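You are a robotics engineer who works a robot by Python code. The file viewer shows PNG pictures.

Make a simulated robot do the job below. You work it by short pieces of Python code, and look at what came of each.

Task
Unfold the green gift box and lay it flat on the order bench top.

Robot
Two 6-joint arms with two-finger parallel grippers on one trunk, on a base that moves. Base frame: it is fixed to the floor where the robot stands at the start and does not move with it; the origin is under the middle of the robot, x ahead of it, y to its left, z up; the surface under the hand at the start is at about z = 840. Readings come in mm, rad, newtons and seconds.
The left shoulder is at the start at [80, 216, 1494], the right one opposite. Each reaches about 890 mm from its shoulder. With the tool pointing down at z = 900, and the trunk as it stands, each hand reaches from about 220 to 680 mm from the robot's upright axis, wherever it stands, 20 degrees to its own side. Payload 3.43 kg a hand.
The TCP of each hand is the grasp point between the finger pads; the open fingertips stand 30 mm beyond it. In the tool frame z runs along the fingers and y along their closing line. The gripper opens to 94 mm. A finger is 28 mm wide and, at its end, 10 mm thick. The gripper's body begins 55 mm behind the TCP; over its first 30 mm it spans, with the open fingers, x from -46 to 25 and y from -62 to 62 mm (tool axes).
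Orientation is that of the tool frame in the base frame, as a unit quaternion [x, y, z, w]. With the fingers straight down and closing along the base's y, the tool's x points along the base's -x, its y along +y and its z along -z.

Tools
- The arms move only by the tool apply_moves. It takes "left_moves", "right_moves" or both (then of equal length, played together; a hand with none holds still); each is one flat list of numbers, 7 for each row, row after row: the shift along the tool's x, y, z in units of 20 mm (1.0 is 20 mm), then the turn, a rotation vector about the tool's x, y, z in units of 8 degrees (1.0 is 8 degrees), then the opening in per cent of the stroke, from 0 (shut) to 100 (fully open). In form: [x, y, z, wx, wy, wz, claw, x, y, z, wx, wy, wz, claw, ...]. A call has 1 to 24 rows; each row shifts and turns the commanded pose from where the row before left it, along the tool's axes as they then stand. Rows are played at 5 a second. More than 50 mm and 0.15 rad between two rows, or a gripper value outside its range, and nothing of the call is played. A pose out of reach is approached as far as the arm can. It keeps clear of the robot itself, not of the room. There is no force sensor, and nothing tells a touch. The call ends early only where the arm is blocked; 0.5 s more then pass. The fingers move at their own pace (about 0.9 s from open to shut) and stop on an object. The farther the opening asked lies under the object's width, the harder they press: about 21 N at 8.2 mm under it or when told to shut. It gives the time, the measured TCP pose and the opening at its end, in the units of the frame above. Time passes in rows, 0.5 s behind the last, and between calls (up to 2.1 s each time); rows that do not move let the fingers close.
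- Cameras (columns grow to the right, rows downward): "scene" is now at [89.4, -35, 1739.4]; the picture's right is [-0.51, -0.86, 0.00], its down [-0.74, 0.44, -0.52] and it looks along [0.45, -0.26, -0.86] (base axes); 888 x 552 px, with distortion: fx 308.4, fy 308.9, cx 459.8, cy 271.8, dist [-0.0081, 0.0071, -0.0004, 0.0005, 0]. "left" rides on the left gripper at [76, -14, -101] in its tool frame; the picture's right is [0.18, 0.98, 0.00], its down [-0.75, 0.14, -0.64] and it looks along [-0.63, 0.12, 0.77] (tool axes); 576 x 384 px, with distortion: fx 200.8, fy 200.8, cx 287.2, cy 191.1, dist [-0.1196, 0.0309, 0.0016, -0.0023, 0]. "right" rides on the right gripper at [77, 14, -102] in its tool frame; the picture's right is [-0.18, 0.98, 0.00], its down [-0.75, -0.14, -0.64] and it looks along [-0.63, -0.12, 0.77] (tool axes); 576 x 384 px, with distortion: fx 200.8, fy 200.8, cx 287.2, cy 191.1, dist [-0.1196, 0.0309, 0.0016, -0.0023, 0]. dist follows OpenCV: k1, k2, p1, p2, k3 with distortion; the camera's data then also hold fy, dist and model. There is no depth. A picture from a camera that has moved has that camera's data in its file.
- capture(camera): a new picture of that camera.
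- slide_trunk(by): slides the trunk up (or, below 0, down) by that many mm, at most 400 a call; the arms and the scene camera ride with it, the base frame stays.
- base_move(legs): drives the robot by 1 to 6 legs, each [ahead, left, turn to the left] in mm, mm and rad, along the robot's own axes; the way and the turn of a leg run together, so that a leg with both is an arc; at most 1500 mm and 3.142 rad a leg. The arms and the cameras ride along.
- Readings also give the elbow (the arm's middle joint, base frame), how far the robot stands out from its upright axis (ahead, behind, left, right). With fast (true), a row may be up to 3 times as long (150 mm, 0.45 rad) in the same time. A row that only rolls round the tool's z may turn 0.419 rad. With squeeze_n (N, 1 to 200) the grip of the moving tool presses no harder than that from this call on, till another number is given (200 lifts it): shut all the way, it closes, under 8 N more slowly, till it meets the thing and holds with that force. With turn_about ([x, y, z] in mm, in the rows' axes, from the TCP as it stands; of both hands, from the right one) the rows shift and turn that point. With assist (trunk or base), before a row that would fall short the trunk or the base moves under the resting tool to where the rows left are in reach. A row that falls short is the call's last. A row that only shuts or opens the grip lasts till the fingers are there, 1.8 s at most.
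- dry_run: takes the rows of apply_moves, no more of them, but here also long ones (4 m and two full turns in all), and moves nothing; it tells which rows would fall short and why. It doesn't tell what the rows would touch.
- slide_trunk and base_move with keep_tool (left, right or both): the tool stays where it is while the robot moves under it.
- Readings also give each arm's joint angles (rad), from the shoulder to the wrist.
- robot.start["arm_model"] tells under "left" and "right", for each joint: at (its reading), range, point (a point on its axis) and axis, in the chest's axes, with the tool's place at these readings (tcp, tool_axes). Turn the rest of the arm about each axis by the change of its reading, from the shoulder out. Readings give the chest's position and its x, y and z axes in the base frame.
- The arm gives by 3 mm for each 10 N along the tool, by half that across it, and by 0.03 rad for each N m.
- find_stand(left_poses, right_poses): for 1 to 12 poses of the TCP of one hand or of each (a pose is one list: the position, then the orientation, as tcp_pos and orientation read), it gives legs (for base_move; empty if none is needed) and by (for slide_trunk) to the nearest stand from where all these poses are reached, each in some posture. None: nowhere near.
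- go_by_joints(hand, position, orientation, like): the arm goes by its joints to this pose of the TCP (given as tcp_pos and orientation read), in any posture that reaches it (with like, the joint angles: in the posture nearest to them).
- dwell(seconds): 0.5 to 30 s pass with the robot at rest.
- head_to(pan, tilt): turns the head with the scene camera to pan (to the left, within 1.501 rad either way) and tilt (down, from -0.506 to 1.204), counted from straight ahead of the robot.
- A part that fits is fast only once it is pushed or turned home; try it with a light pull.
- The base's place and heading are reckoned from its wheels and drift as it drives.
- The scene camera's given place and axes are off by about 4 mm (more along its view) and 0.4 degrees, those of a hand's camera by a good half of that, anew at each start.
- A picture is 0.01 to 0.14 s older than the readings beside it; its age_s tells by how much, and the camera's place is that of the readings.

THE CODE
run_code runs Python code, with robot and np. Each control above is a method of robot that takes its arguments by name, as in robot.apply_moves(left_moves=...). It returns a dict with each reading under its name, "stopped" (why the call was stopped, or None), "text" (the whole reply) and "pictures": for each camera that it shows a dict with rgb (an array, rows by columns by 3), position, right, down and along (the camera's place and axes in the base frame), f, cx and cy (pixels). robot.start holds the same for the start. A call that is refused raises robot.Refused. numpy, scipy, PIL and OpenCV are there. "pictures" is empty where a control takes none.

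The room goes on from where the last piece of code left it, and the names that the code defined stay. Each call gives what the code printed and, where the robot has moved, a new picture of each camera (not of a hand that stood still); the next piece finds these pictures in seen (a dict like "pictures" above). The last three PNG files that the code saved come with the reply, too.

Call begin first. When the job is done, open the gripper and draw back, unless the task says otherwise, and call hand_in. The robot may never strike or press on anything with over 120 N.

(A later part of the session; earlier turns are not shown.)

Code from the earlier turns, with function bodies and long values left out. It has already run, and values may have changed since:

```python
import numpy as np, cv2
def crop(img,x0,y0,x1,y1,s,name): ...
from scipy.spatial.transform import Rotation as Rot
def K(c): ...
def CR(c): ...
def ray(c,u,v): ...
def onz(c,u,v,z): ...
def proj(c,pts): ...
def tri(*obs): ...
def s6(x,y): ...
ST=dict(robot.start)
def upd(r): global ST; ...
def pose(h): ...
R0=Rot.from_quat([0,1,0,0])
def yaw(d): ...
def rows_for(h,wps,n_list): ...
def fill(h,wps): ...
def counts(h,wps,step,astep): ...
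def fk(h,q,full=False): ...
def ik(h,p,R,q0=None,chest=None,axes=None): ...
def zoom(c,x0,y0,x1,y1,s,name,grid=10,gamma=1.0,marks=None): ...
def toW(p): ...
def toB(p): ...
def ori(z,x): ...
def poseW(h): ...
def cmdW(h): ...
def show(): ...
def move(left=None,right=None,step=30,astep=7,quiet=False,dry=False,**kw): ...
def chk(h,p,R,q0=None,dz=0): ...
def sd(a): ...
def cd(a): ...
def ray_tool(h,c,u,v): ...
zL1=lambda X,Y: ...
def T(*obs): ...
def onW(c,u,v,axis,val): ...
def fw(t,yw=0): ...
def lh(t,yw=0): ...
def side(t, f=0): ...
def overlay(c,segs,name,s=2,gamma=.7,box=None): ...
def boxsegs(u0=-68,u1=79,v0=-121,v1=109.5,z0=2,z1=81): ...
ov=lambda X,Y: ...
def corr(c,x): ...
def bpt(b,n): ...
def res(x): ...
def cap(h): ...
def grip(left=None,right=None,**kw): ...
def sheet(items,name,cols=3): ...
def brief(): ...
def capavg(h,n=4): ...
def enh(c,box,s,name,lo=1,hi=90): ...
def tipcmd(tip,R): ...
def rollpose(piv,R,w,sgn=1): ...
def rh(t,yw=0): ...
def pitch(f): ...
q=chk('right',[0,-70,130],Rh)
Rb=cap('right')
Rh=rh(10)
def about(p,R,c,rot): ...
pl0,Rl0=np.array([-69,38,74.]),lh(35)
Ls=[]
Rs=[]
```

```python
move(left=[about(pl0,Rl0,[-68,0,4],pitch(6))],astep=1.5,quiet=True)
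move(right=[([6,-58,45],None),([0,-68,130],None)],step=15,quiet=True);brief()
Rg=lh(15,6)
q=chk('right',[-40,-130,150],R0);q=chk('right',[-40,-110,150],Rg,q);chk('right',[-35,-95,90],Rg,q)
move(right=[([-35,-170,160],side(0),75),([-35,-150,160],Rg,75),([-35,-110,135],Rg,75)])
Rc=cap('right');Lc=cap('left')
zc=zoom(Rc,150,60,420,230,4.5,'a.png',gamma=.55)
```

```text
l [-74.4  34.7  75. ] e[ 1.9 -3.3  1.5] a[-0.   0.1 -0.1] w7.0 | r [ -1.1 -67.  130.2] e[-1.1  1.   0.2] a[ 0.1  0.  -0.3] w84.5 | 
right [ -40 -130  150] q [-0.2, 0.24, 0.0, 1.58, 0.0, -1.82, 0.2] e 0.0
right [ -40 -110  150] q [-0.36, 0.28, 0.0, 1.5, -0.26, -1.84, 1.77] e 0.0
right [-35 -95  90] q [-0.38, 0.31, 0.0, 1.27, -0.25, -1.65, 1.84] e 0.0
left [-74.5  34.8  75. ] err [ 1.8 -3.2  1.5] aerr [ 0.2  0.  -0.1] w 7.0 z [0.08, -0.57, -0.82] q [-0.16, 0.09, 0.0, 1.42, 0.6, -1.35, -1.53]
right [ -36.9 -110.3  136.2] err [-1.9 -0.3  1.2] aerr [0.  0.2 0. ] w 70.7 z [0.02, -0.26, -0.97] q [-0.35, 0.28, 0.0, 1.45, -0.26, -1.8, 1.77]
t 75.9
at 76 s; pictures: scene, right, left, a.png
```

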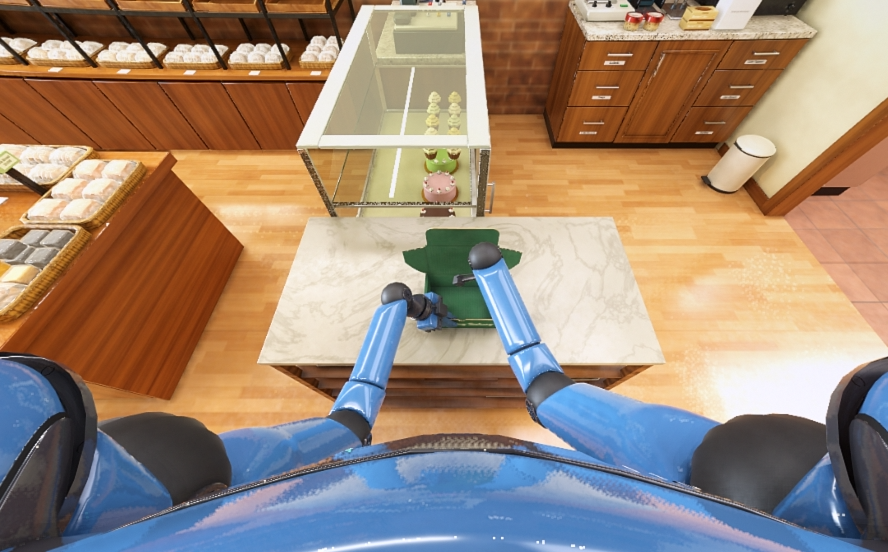

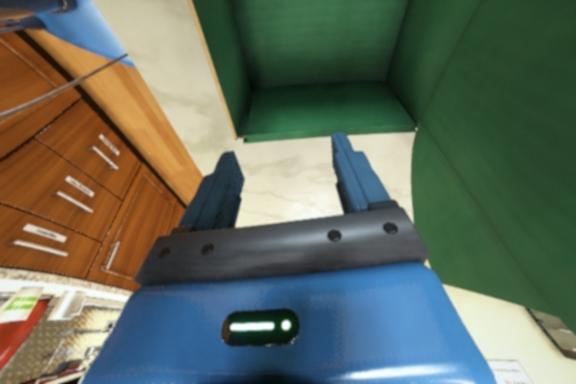

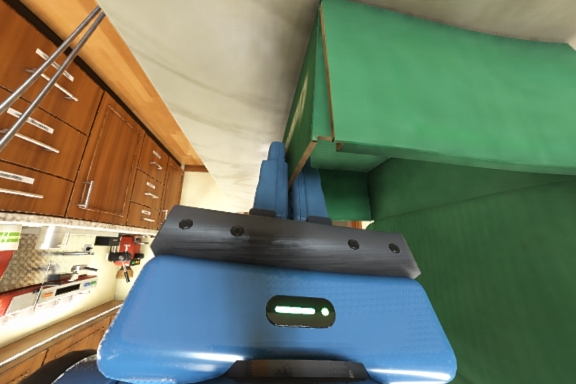

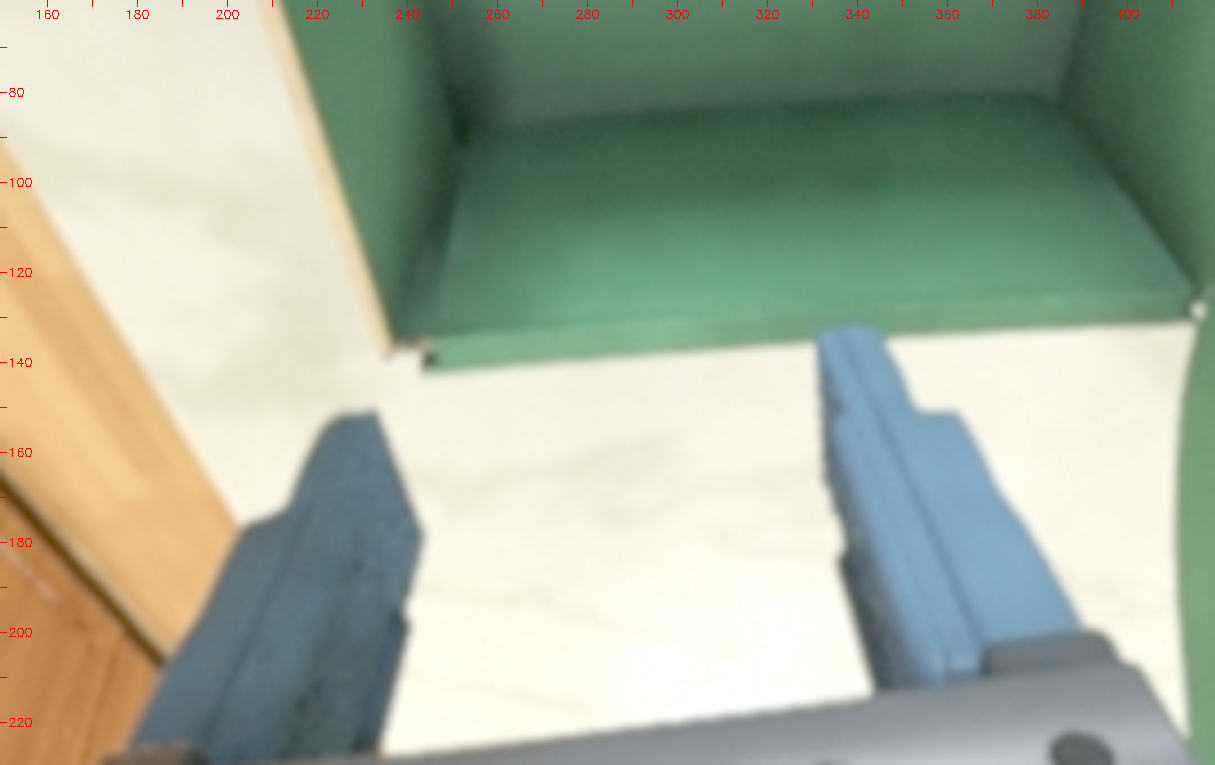

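```python
zc2=zoom(Rc,215,70,275,150,12,'a.png',gamma=.5)
for n,p,z in[('front in top',(393,352),77),('front out top',(380,352),77),('strip in front',(436,335),79),('outer front',(422,373),79),('inner bot front',(468,135),5),('strip in back',(1200,292),79),('front top far',(292,0),77),('inner bot back',(1058,97),5)]:
    print(n,onW(Rc,*zc(*p),2,z))
def tool_pt(h,c,u,v,ax,val):
    o,d=ray_tool(h,c,u,v);return o+d*(val-o[ax])/d[ax]
w=ST['right_width']
for p in[(376,412),(424,537),(408,597),(410,625),(818,340),(828,480),(843,548),(838,565)]:
    sg=-1 if p[0]<600 else 1
    print(p,tool_pt('right',Rc,*zc(*p),1,sg*w/2),tool_pt('right',Rc,*zc(*p),2,30))
zoom(Lc,280,0,400,200,5,'b.png',gamma=.6)
```

```text
front in top [ -76.1 -116.8   77. ]
front out top [ -78.5 -116.5   77. ]
strip in front [ -66.6 -112.3   79. ]
outer front [ -71.3 -120.9   79. ]
inner bot front [ -65.4 -111.8    5. ]
strip in back [  77.3 -113.6   79. ]
front top far [-74.1 -53.7  77. ]
inner bot back [  75.4 -111.7    5. ]
(376, 412) [ 15.5 -35.4  28.5] [ 14.8 -35.9  30. ]
(424, 537) [ -9.9 -35.4  28.4] [-10.9 -36.   30. ]
(408, 597) [-10.1 -35.4  12.2] [-23.9 -43.4  30. ]
(410, 625) [-13.1 -35.3   8.6] [-30.8 -45.4  30. ]
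(818, 340) [15.2 35.4 28.8] [14.7 35.5 30. ]
(828, 480) [-8.6 35.4 25.7] [-11.5  36.   30. ]
(843, 548) [-13.5  35.4  13.4] [-26.8  38.2  30. ]
(838, 565) [-21.3  35.4  18.7] [-30.6  37.2  30. ]
at 76 s; pictures: a.png, b.png
```

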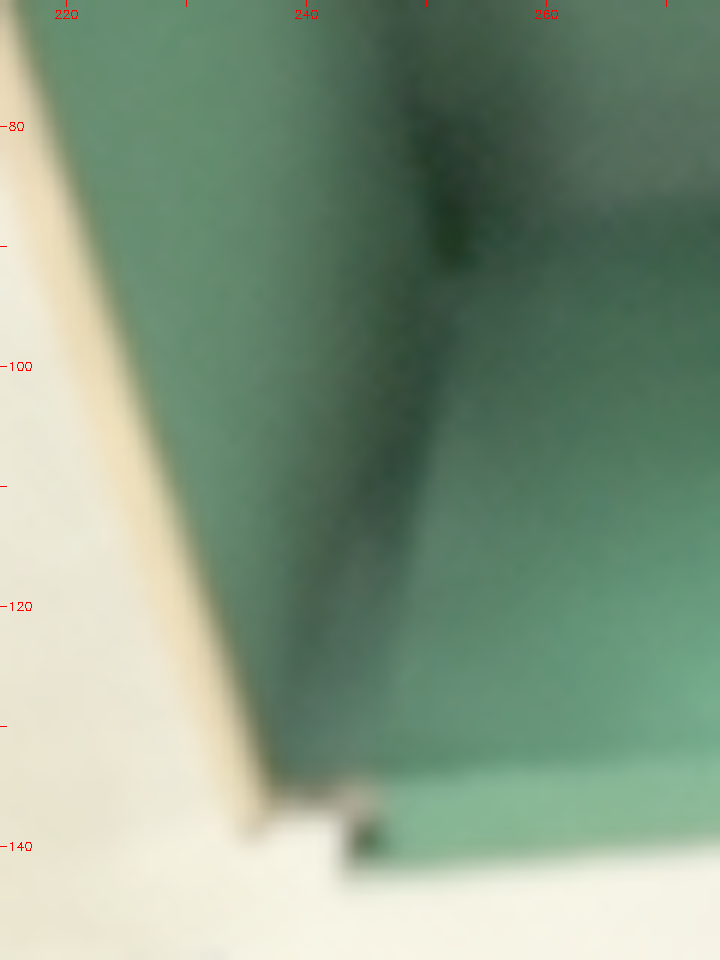

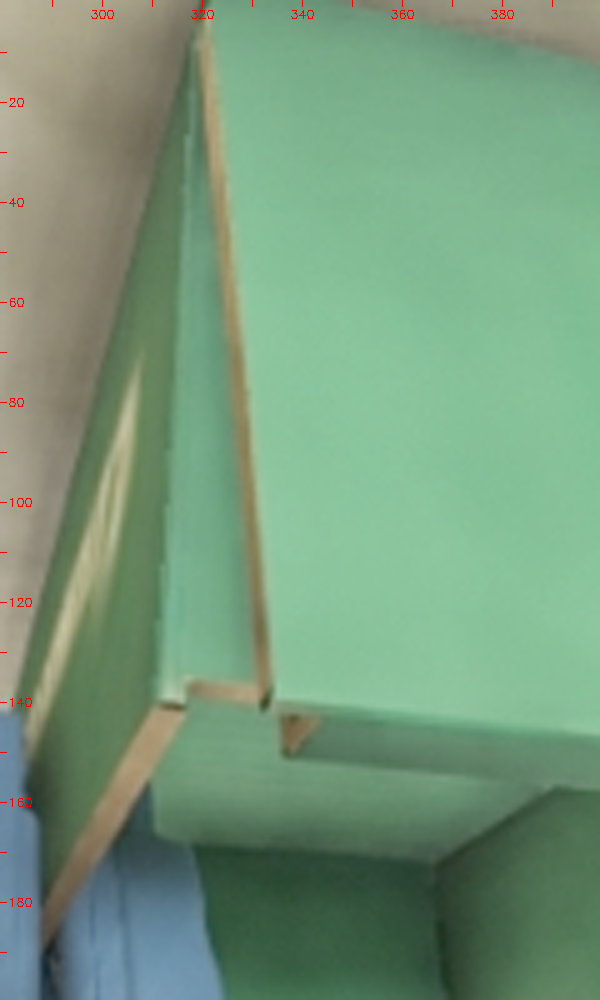

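```python
def at(pt,R,off): return np.array(pt,float)-R.apply(off)
Rg=yaw(2)*pitch(5)*lh(8)
CN=np.array([-10,-47,28.5])
move(right=[(at([-67,-112,100],Rg,CN),Rg,100),(at([-67,-114,85],Rg,CN),Rg,100)],step=10,quiet=True);brief()
Rd=cap('right')
zd=zoom(Rd,170,100,290,220,8,'a.png',gamma=.5)
p,R=poseW('right');print('corner',p+R.apply(CN))
```

```text
l [-74.4  34.8  75. ] e[ 1.9 -3.2  1.5] a[0.1 0.  0. ] w7.0 | r [-23.9 -99.3 118.5] e[-0.8 -0.7  2.7] a[0.1 0.2 0.2] w94.2 | 
corner [ -67.9 -114.8   87.8]
at 77 s; pictures: scene, right, a.png
```

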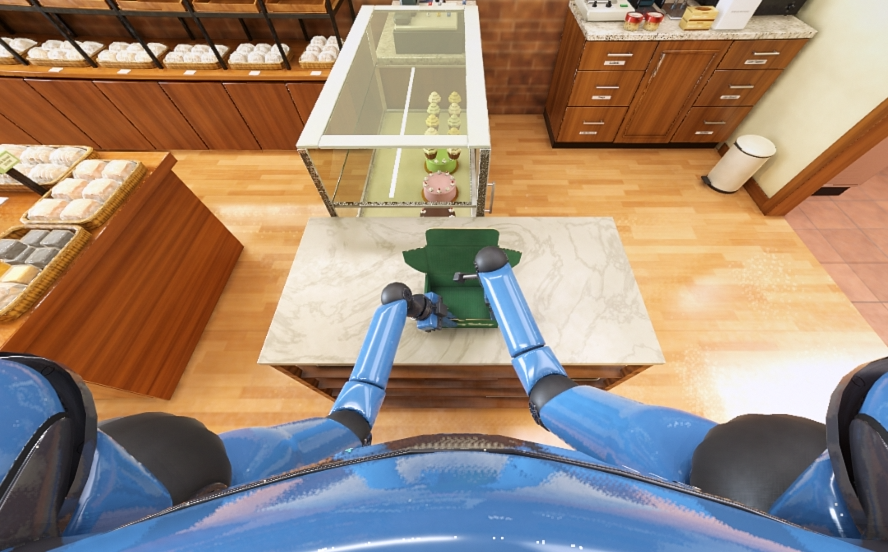

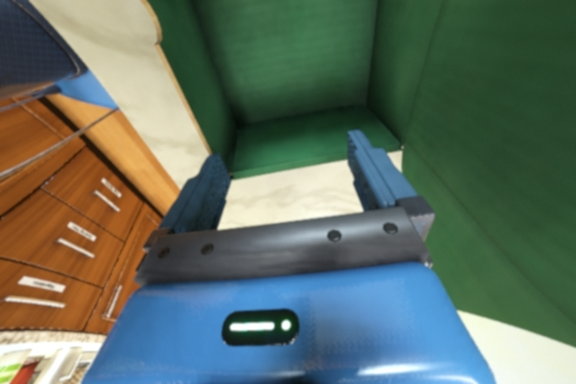

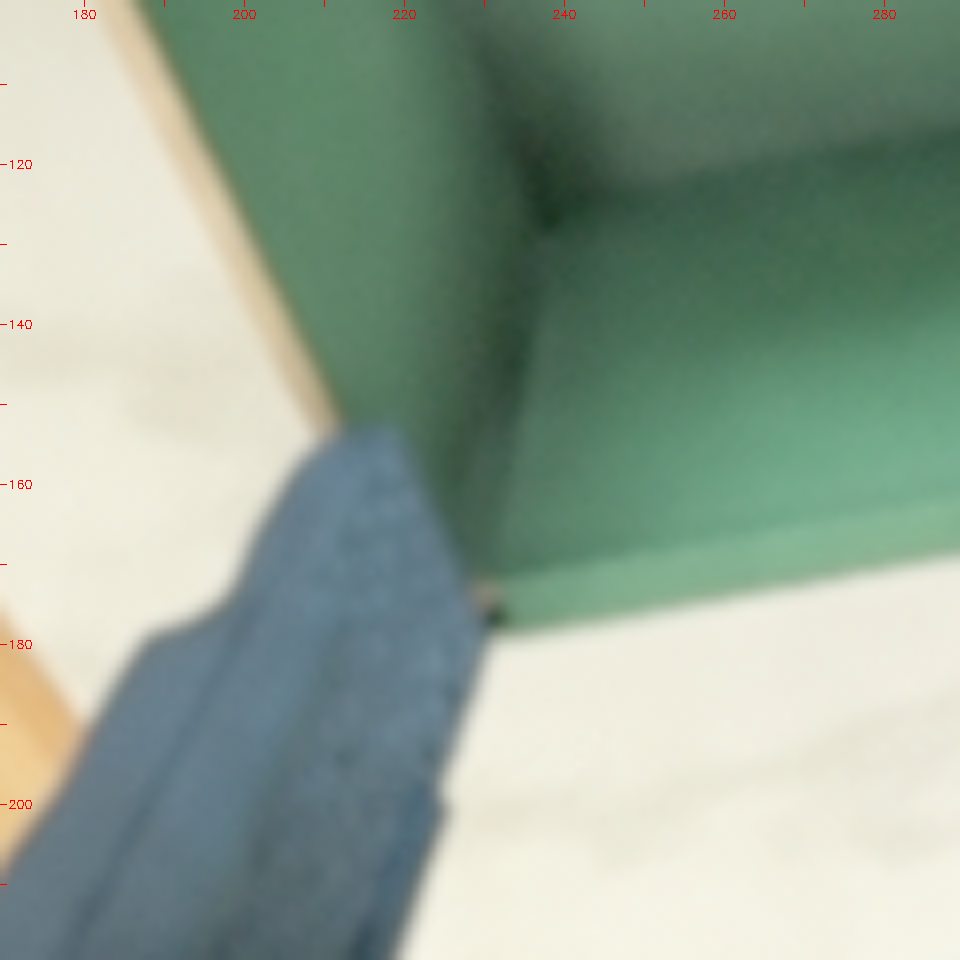

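```python
print('strip corner',onW(Rd,*zd(500,582),2,79),T((Rd,*zd(500,582)),(Rc,*zc(436,335))),'front in',onW(Rd,*zd(340,420),2,77))
print('finger corner',tool_pt('right',Rd,*zd(487,640),1,-47.1),tool_pt('right',Rd,*zd(396,422),1,-47.1))
Rs=[]
for z in(78,73,68):
    move(right=[(at([-66.8,-113,z],Rg,CN),Rg,100)],step=3,quiet=True);brief();Rs.append(cap('right'))
    p,R=poseW('right');print('  corner',p+R.apply(CN))
sheet([(c,(180,120,280,220),4,.5) for c in Rs],'a.png')
```

```text
strip corner [ -65.8 -113.8   79. ] (array([ -68.1, -117.9,   72.8]), [0.7, 0.7]) front in [-74.5 -92.1  77. ]
finger corner [-11.3 -47.1  32. ] [ 14.  -47.1  33. ]
l [-75.9  35.2  73.6] e[ 0.4 -2.8  0.1] a[ 0.2 -0.1  0.1] w7.0 | r [-21.3 -97.4 114.7] e[1.5 0.2 5.9] a[-0.   0.9  0.5] w94.2 | 
  corner [ -65.6 -113.2   84.5]
l [-77.3  36.6  74.8] e[-1.  -1.4  1.3] a[ 0.1 -0.2 -0. ] w7.0 | r [-22.4 -98.1 114.1] e[ 0.4 -0.5 10.3] a[-0.   1.4  0.6] w94.2 | 
  corner [ -67.  -114.    84.3]
l [-77.8  36.6  74.7] e[-1.5 -1.4  1.2] a[ 0.1 -0.2 -0. ] w7.0 | r [-22.2 -96.6 110.9] e[ 0.6  1.  12.1] a[0.  2.2 0.8] w94.2 | 
  corner [ -67.1 -112.6   81.8]
at 79 s; pictures: scene, right, a.png
```

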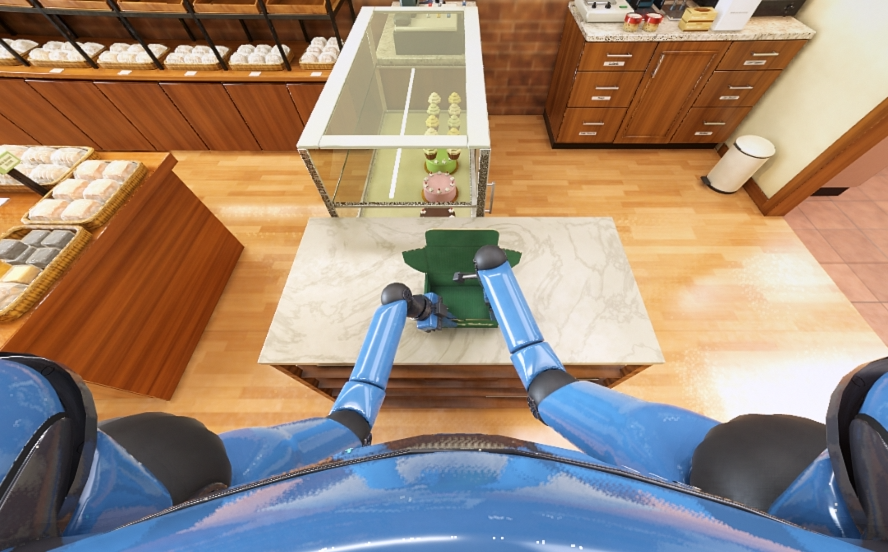

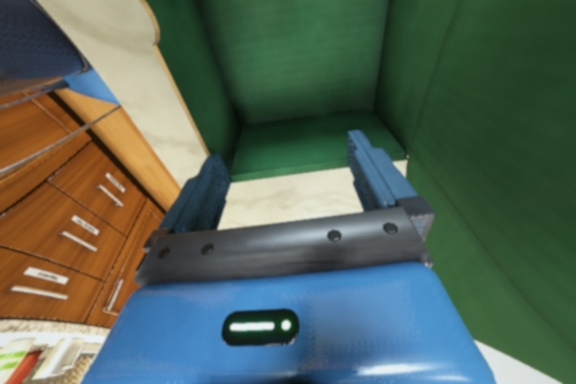

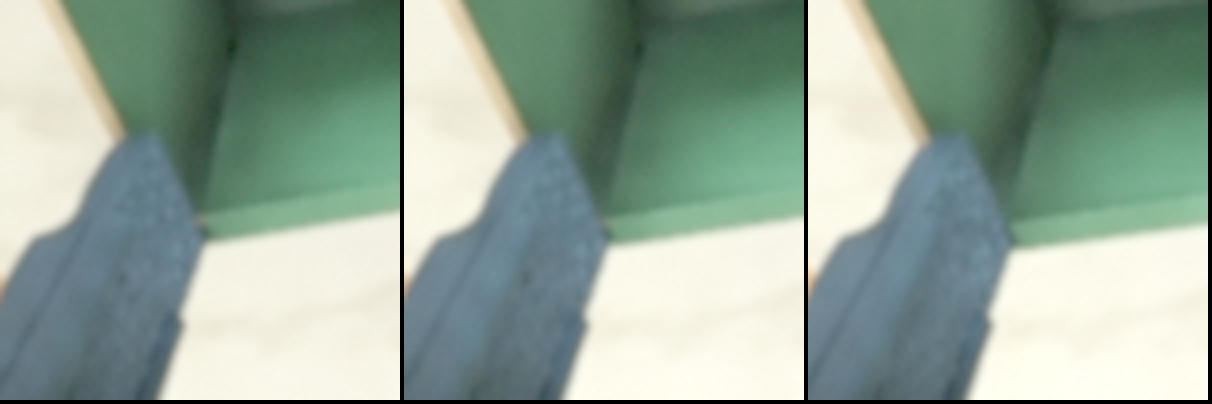

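```python
move(right=[(at([-66.8,-113,90],Rg,CN),Rg,100)],step=8,quiet=True);brief()
move(right=[([-30,-115,150],None),([-35,-190,160],side(0),100)],quiet=True)
Le0=cap('left')
grip(left=45,quiet=True)
Le=cap('left')
move(left=[([-78,70,135],None)],quiet=True)
move(left=[([-60,70,160],fw(10),100),([0,30,140],fw(0),100)],right=[([-20,-170,160],side(8),100),([0,-160,140],side(8),100)])
Lf=cap('left');Rf=cap('right')
sheet([(Le0,(280,0,400,200),3,.6),(Le,(280,0,400,200),3,.6)],'c.png',cols=2)
overlay(Lf,boxsegs(-70,80,-118,109.4,1,79.3),'a.png',s=2,box=(0,0,576,260));overlay(Rf,boxsegs(-70,80,-118,109.4,1,79.3),'b.png',s=3,box=(220,0,576,230))
```

```text
l [-75.3  35.5  75. ] e[ 1.  -2.5  1.5] a[ 0.1  0.2 -0. ] w7.0 | r [-23.  -98.6 121.9] e[-0.1 -1.   1.1] a[ 0.1  0.2 -0.1] w94.2 | 
left [ -2.1  27.3 142.1] err [-2.1 -2.7  2.1] aerr [0.  0.  0.4] w 94.3 z [0.0, 0.0, -1.0] q [-0.38, 0.43, 0.0, 1.27, 0.0, -1.7, 0.38]
right [  -1.4 -160.1  141.4] err [-1.4 -0.1  1.4] aerr [0.  0.2 0.1] w 94.2 z [-0.0, 0.14, -0.99] q [-0.06, 0.32, 0.0, 1.42, 0.14, -1.74, 0.08]
t 89.9
at 90 s; pictures: scene, right, left, c.png, a.png, b.png
```

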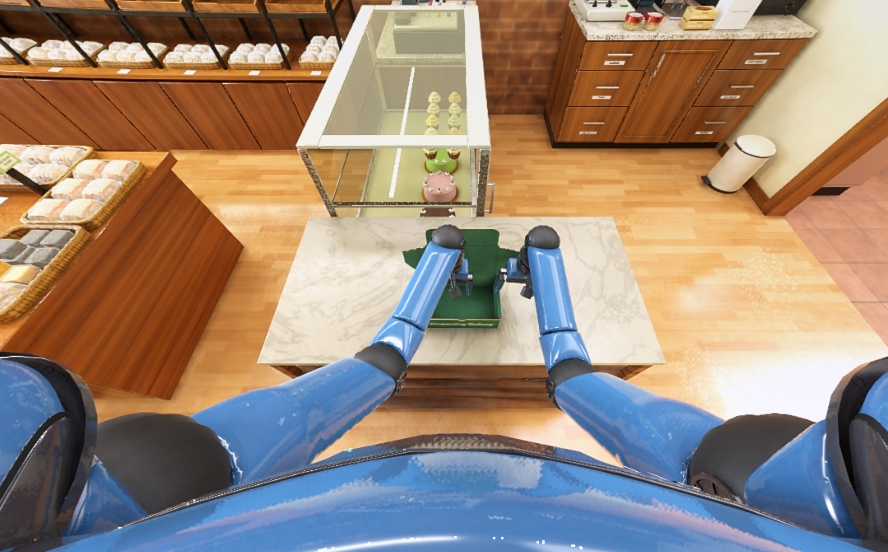

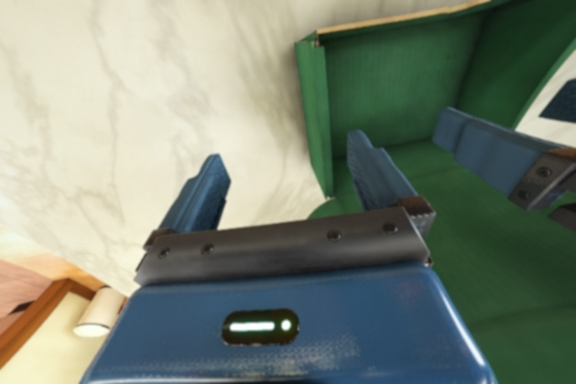

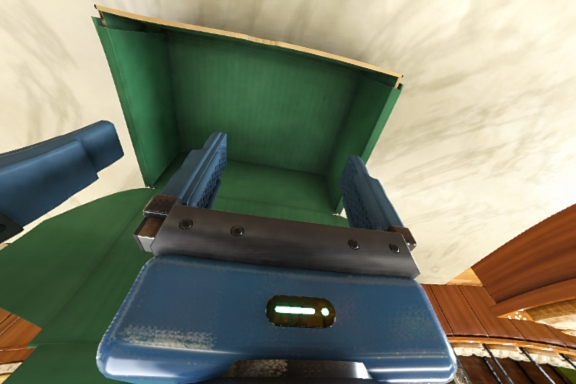

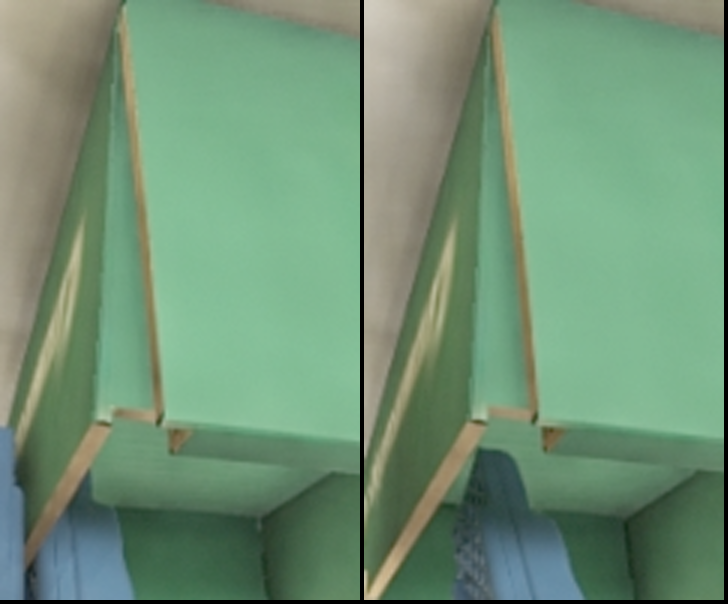

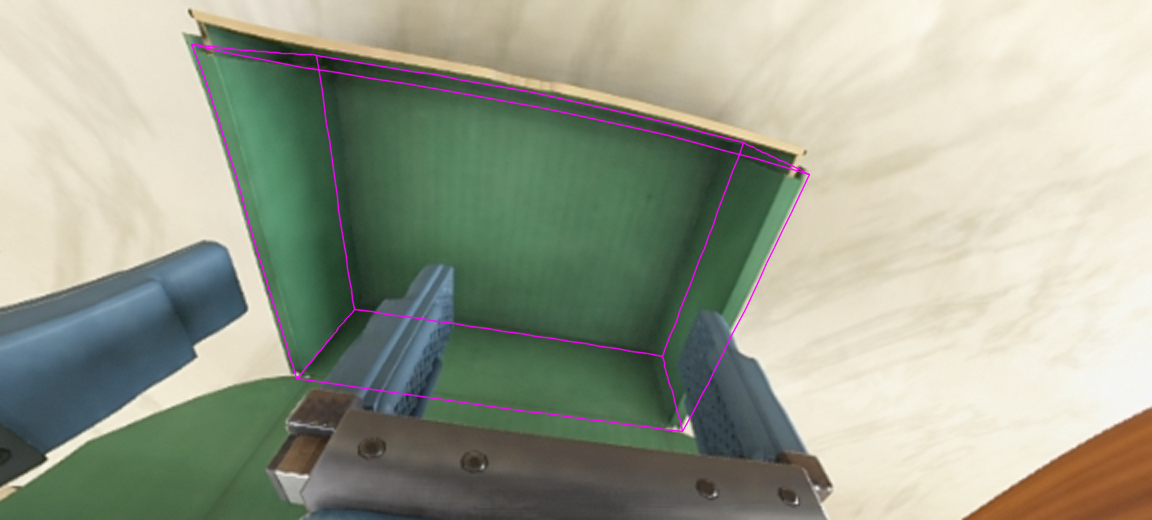

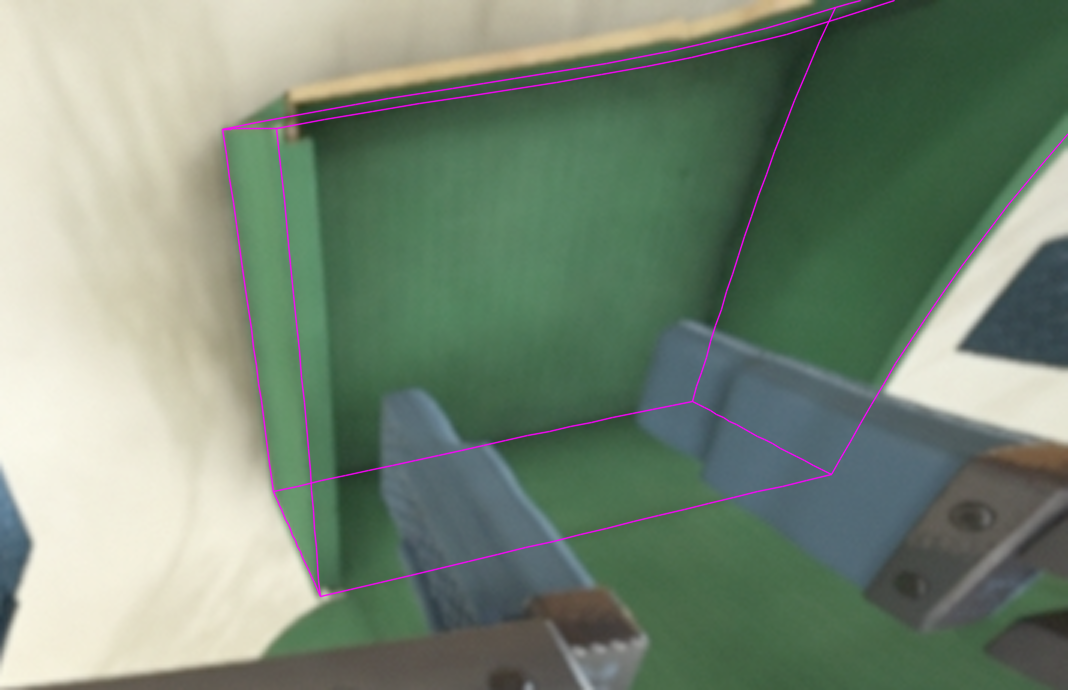

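```python
def err(h): return poseW(h)[0]-cmdW(h)[0]
move(left=[([5,33,100],fw(0),100),([5,33,45],None)],right=[([-60,-130,150],fw(15),0),([-125,-75,135],fw(25),0)],step=20,quiet=True)
move(left=[([5,33,36],None)],step=4,quiet=True);brief()
move(left=[([5,33,31],None)],step=3,quiet=True);brief()
Rp=fw(25);CT=np.array([-12,0,31])
move(right=[(at([-92,-70,66],Rp,CT),Rp)],step=15,quiet=True);brief()
for u in(-76,-72,-69):
    move(right=[(at([u,-70,66],Rp,CT),Rp)],step=4,quiet=True);brief()
Lg=cap('left')
move(right=[(at([-95,-70,66],Rp,CT),Rp)],step=10,quiet=True)
Lh=cap('left')
sheet([(Lg,(0,0,576,200),2,.6),(Lh,(0,0,576,200),2,.6)],'a.png',cols=1)
```

```text
l [ 3.9 31.1 38.3] e[-1.1 -1.9  2.3] a[0.  0.  0.4] w94.3 | r [-124.2  -76.   133.6] e[ 0.8 -1.  -1.4] a[ 0.2  0.1 -0.2] w0.0 | 
l [ 4.8 32.2 35.2] e[-0.2 -0.8  4.2] a[ 0.  -0.1  0.4] w94.2 | r [-125.   -76.3  134.4] e[-0.  -1.3 -0.6] a[ 0.2 -0.  -0.2] w0.0 | 
l [ 4.8 32.2 35.2] e[-0.2 -0.8  4.2] a[0.  0.  0.4] w94.3 | r [-117.3  -70.    90.1] e[-1.4  0.   1.1] a[ 0.2 -0.  -0.2] w0.0 | 
l [ 4.9 32.1 35.2] e[-0.1 -0.9  4.2] a[ 0.  -0.1  0.4] w94.3 | r [-101.3  -70.1   89.4] e[-1.3 -0.1  0.4] a[ 0.2 -0.  -0.2] w0.0 | 
l [ 5.3 31.9 35.2] e[ 0.3 -1.1  4.2] a[ 0.  -0.1  0.4] w94.3 | r [-96.4 -69.6  89.9] e[-0.4  0.4  0.9] a[ 0.2 -0.  -0.2] w0.0 | 
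l [ 5.3 32.  35.2] e[ 0.3 -1.   4.2] a[ 0.  -0.1  0.4] w94.2 | r [-94.2 -69.5  89.4] e[-1.2  0.5  0.4] a[ 0.2 -0.  -0.2] w0.0 |
at 98 s; pictures: scene, right, left, a.png
```

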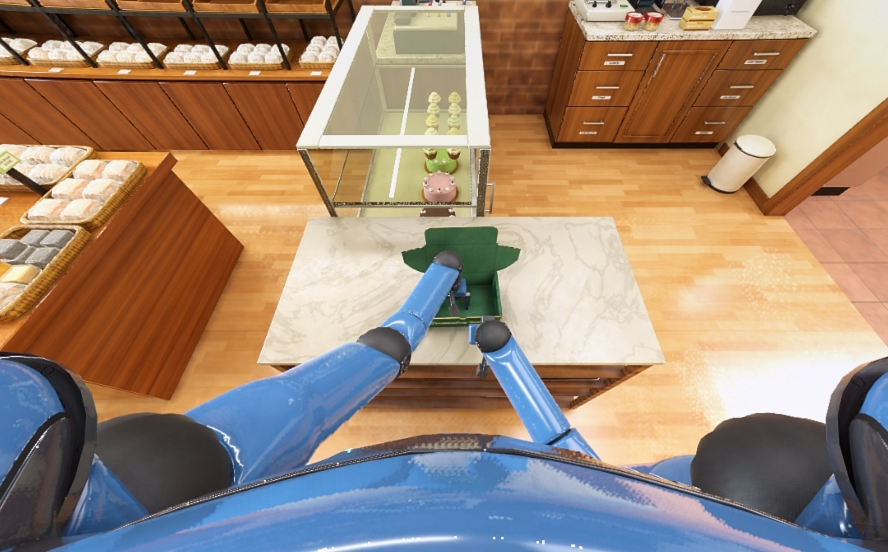

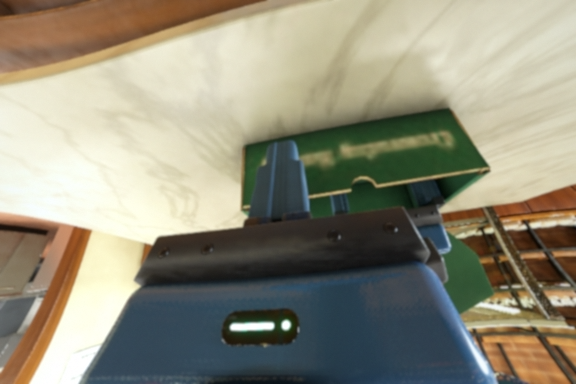

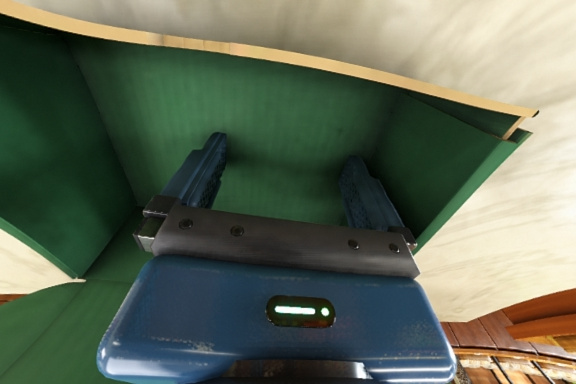

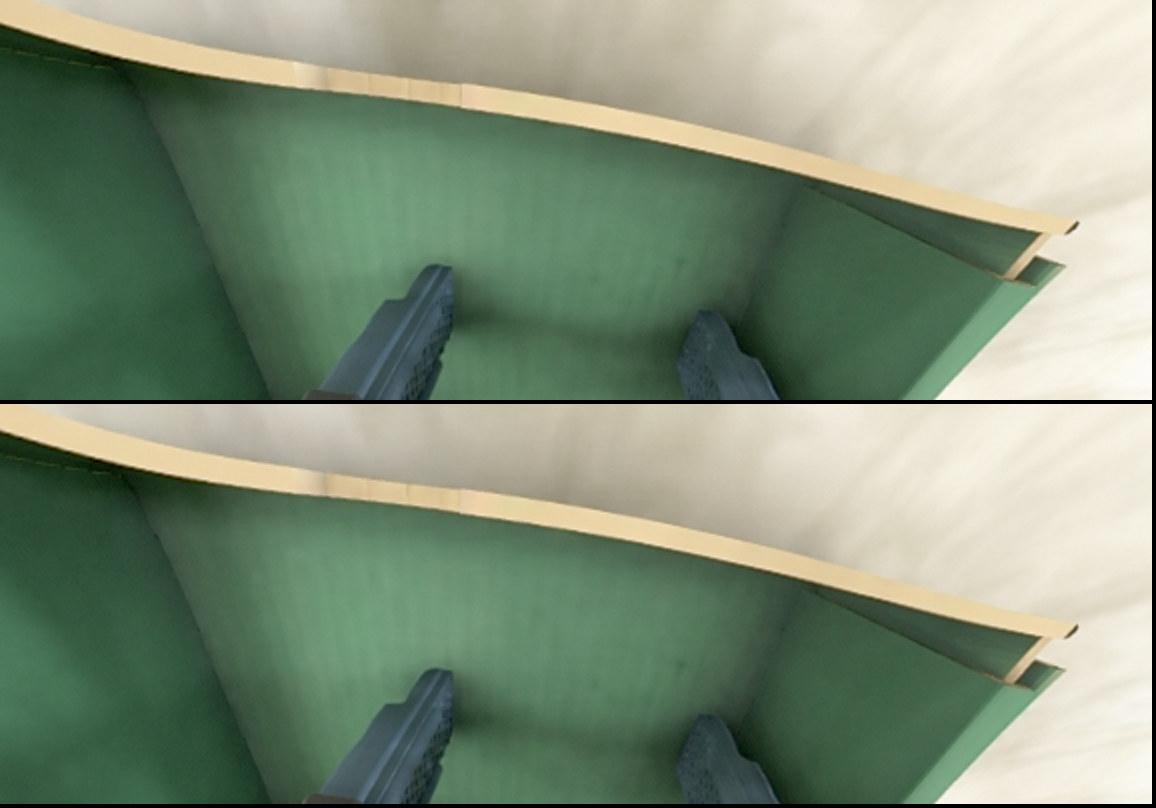

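```python
print('left outer front top',onW(Lh,531.5,132.5,2,79.3),'front wall top end',onW(Lh,538,113,2,77),'right back top',onW(Lh,77,279,2,79.3))
print('before',onW(Lf,403,86.5,2,79.3),onW(Lf,402,76,2,77),onW(Lf,147,188,2,79.3),onW(Lf,92,17,2,79.3))
Ri=cap('right')
overlay(Lh,boxsegs(-70,80,-118,109.4,1,79.3),'a.png',s=2)
overlay(Ri,boxsegs(-70,80,-118,109.4,1,79.3),'b.png',s=3,box=(220,80,576,280))
```

```text
left outer front top [-68.5 105.7  79.3] front wall top end [-74.1 103.8  77. ] right back top [  88.1 -113.3   79.3]
before [-69.8 108.8  79.3] [-76.6 105.4  77. ] [  79.2 -118.6   79.3] [ -72.  -118.9   79.3]
at 98 s; pictures: a.png, b.png
```

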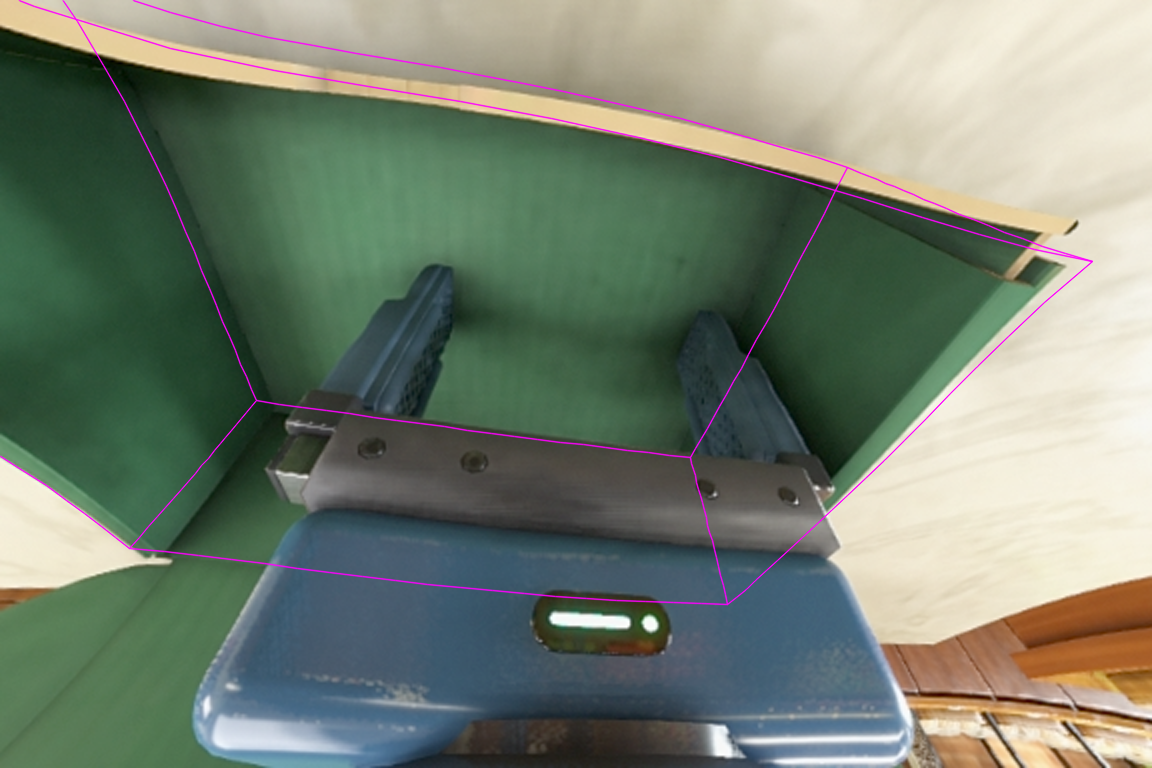

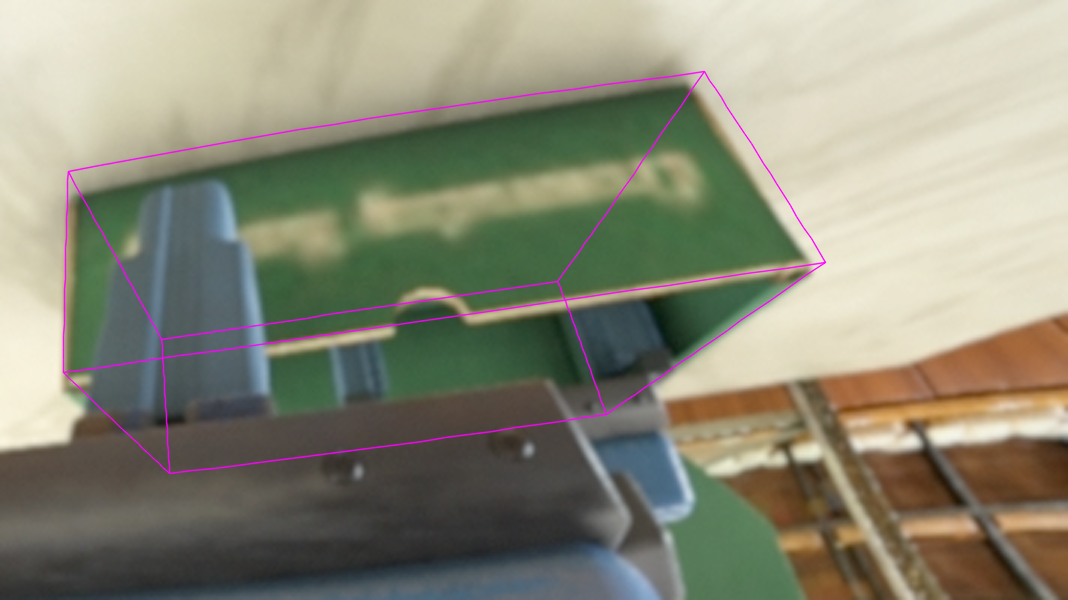

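```python
move(left=[([5,33,25],None)],step=3,quiet=True);brief()
move(right=[(at([-82,-40,66],Rp,CT),Rp)],step=15,quiet=True);brief()
Ls=[]
for u in(-70,-66,-63):
    move(right=[(at([u,-40,66],Rp,CT),Rp)],step=4,quiet=True);brief();Ls.append(cap('left'))
move(right=[(at([-90,-40,66],Rp,CT),Rp)],step=10,quiet=True)
Ls.append(cap('left'))
sheet([(c,(376,50,576,180),3,.6) for c in Ls],'a.png',cols=2)
```

```text
l [ 5.2 31.9 35.1] e[ 0.2 -1.1 10.1] a[-0.1 -0.1  0.4] w94.2 | r [-119.7  -71.4   90.5] e[-0.8 -1.4  1.5] a[ 0.3 -0.1 -0.3] w0.0 | 
l [ 5.3 31.9 35. ] e[ 0.3 -1.1 10. ] a[-0.1 -0.   0.4] w94.2 | r [-105.8  -42.    89.1] e[ 0.2 -2.   0.1] a[ 0.3 -0.1 -0.3] w0.0 | 
l [ 5.3 31.9 35. ] e[ 0.3 -1.1 10. ] a[-0.1 -0.   0.4] w94.2 | r [-95.3 -40.5  89.1] e[-1.3 -0.5  0.1] a[ 0.2 -0.  -0.2] w0.0 | 
l [ 5.3 31.8 35.5] e[ 0.3 -1.2 10.5] a[-0.1 -0.   0.5] w94.2 | r [-91.2 -42.2  88.7] e[-1.2 -2.2 -0.3] a[ 0.2 -0.  -0.2] w0.0 | 
l [ 5.8 31.5 35.5] e[ 0.8 -1.5 10.5] a[ 0.  -0.1  0.5] w94.0 | r [-89.6 -42.7  90.5] e[-2.6 -2.7  1.5] a[ 0.4  0.  -0. ] w0.0 |
at 105 s; pictures: scene, right, a.png
```

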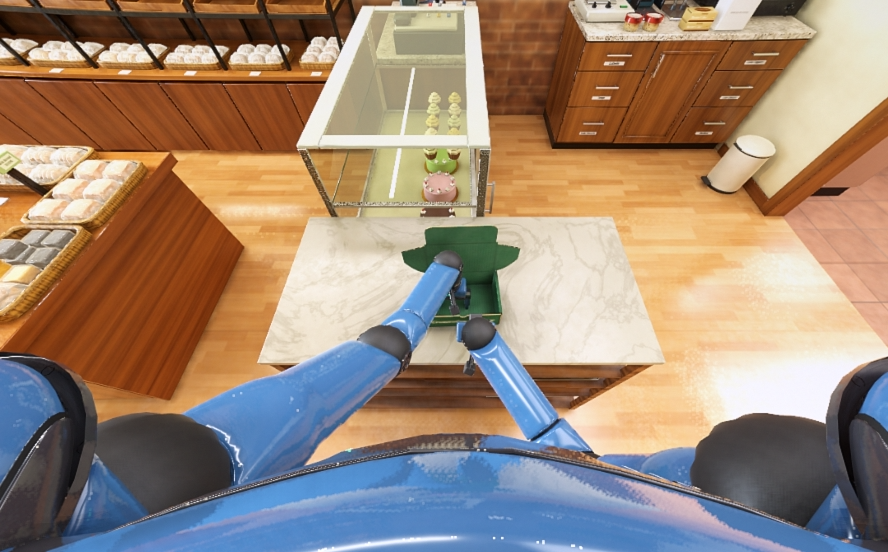

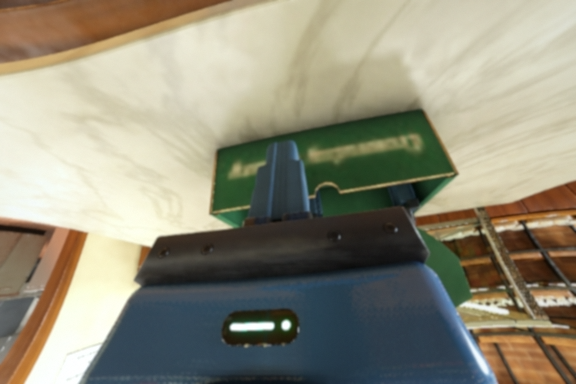

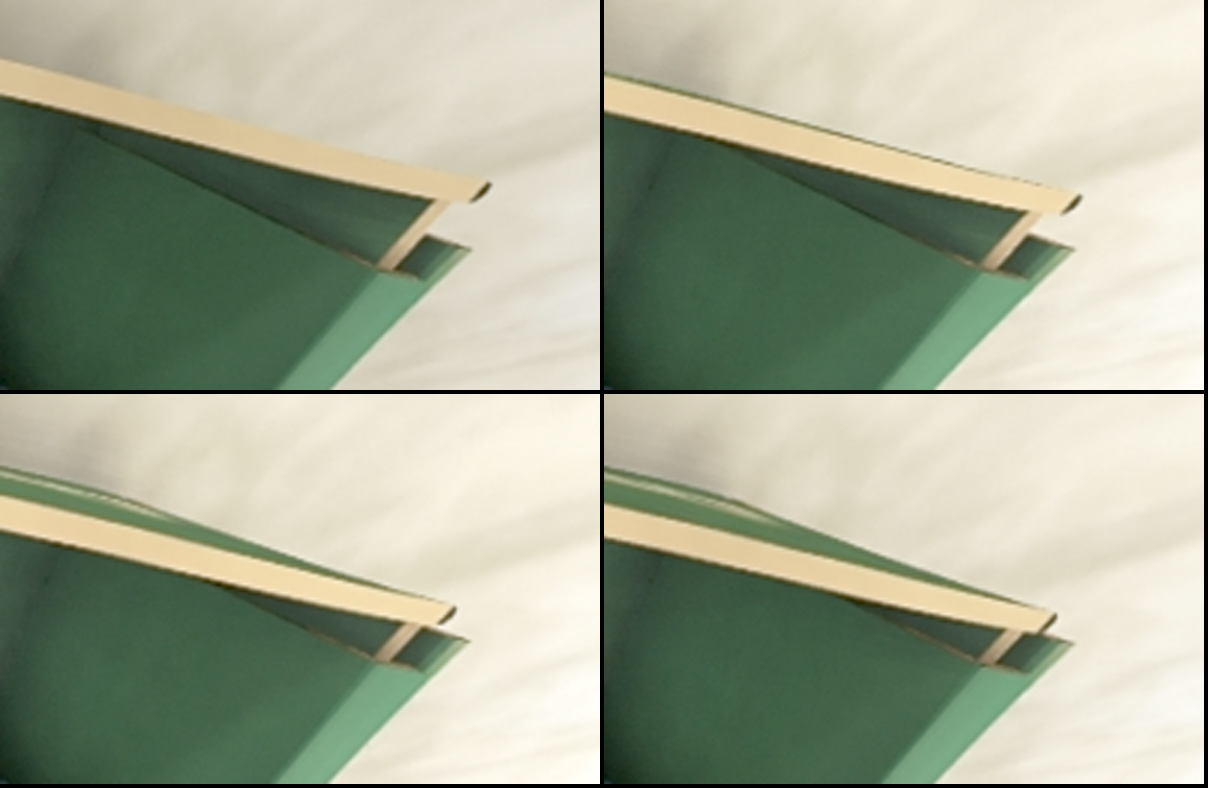

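```python
move(right=[(at([-66,-40,66],Rp,CT),Rp)],step=10,quiet=True)
move(right=[(at([-61,-40,66],Rp,CT),Rp),(None,None),(None,None)],step=2,quiet=True);brief()
move(right=[(at([-90,-40,66],Rp,CT),Rp),([-125,-110,140],Rp,100)],step=20,quiet=True)
Rs8=yaw(2.3)*side(8)
move(right=[([-60,-170,150],fw(8),100),([8,-158,130],Rs8,100)])
Rj=cap('right');Lj=cap('left')
zj=zoom(Rj,240,0,440,230,4,'a.png',gamma=.6)
zoom(Lj,376,50,576,180,4,'b.png',gamma=.6)
```

```text
l [ 5.9 31.  35.1] e[ 0.9 -2.  10.1] a[-0.   0.1  0.6] w94.0 | r [-89.2 -40.3  90.5] e[-4.2 -0.3  1.5] a[ 0.4 -0.3  0.3] w0.0 | 
left [ 5.7 30.9 35.1] err [ 0.7 -2.1 10.1] aerr [ 0.  -0.2  0.4] w 94.0 z [0.0, 0.0, -1.0] q [-0.37, 0.53, 0.0, 0.76, 0.0, -1.29, 0.38]
right [   7.2 -158.1  130.2] err [-0.8 -0.1  0.2] aerr [-0.1  0.  -0. ] w 93.9 z [-0.01, 0.14, -0.99] q [-0.06, 0.35, 0.0, 1.35, 0.14, -1.7, 0.04]
t 110.4
at 110 s; pictures: scene, right, a.png, b.png
```

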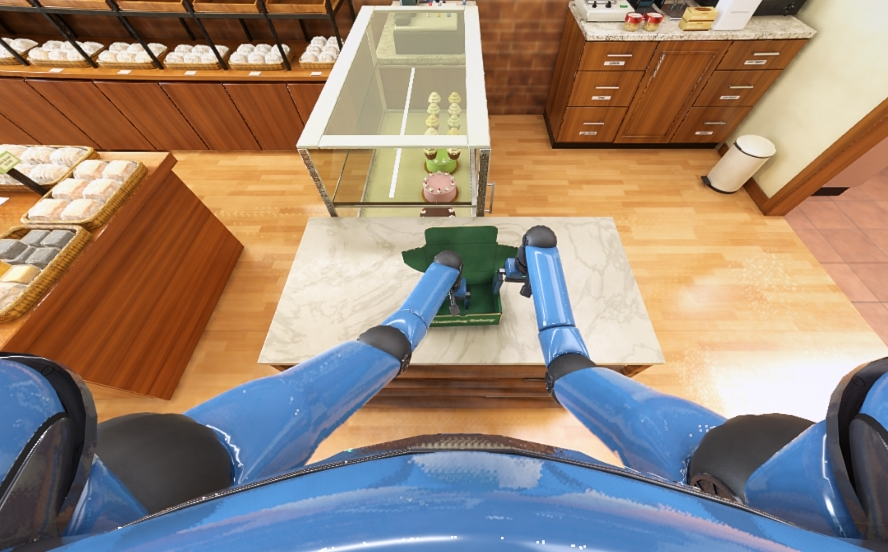

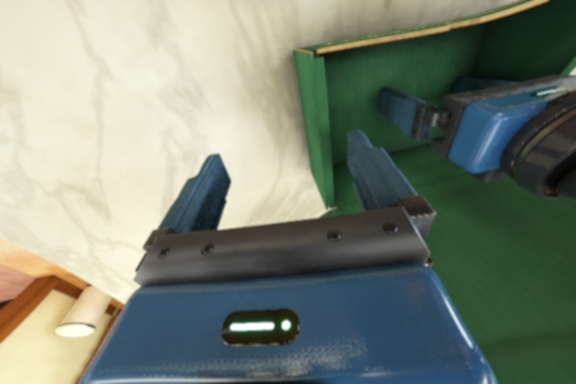

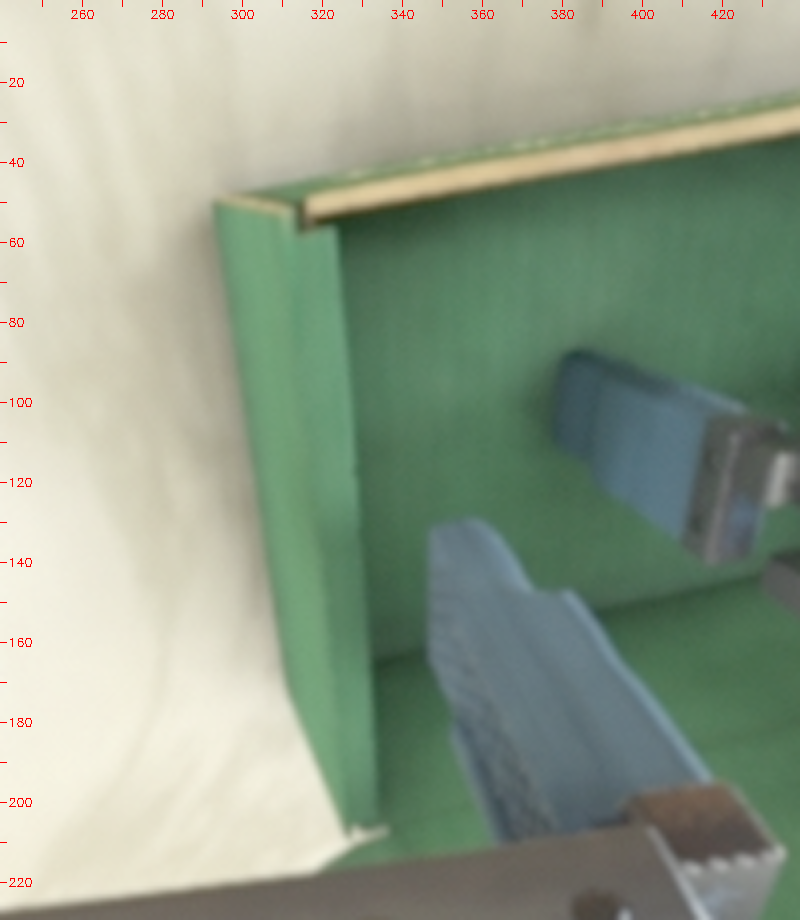

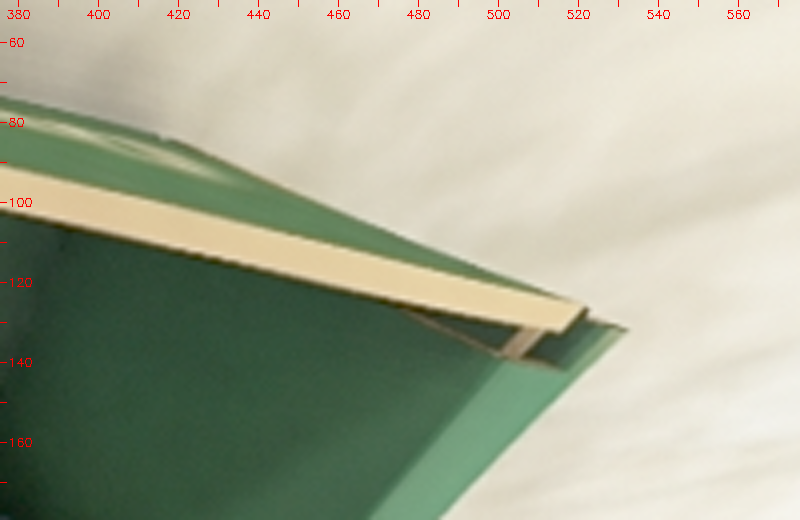

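```python
a=onW(Rj,*zj(338,228),2,79.3);b=onW(Rj,*zj(377,822),2,79.3);print(a,b,np.degrees(np.arctan2(b[1]-a[1],b[0]-a[0])))
mid=(a+b)/2;yw=np.degrees(np.arctan2(b[1]-a[1],b[0]-a[0]))
Rs8=yaw(yw)*side(8);CP=np.array([0,47,19.])   # pad point 12 mm from the tip
move(right=[(at(mid+[0,8,15],Rs8,CP),Rs8,100),(at(mid+[0,6,0],Rs8,CP),Rs8,100)],step=10,quiet=True);brief()
Rs=[]
for dv in(1,-2,-5):
    move(right=[(at(mid+[0,dv,0],Rs8,CP),Rs8,100)],step=3,quiet=True);brief();Rs.append(cap('right'))
sheet([(c,(280,20,430,220),3,.6) for c in Rs],'a.png')
```

```text
[ -53.9 -115.1   79.3] [  88.3 -109.1   79.3] 2.4236648012369506
l [ 5.7 30.9 35.1] e[ 0.7 -2.1 10.1] a[ 0.  -0.2  0.4] w94.0 | r [  18.1 -155.2   92.7] e[-1.1  0.   1.1] a[-0.1 -0.2 -0.1] w93.9 | 
l [ 5.7 30.9 35.1] e[ 0.7 -2.1 10.1] a[ 0.  -0.2  0.4] w94.0 | r [  18.5 -161.    92.1] e[-0.8 -0.8  0.5] a[-0.1 -0.2 -0.1] w93.9 | 
l [ 5.7 30.9 35.1] e[ 0.7 -2.1 10.1] a[ 0.  -0.2  0.4] w94.0 | r [  18.6 -161.3   91.9] e[-0.7  1.9  0.3] a[ 0.2 -0.2 -0. ] w93.9 | 
l [ 5.8 30.4 35.1] e[ 0.8 -2.6 10.1] a[-0.1 -0.1  0.2] w94.0 | r [  19.2 -161.3   91.4] e[-0.   4.9 -0.2] a[ 0.3 -0.2 -0. ] w93.9 |
at 114 s; pictures: scene, right, a.png
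```

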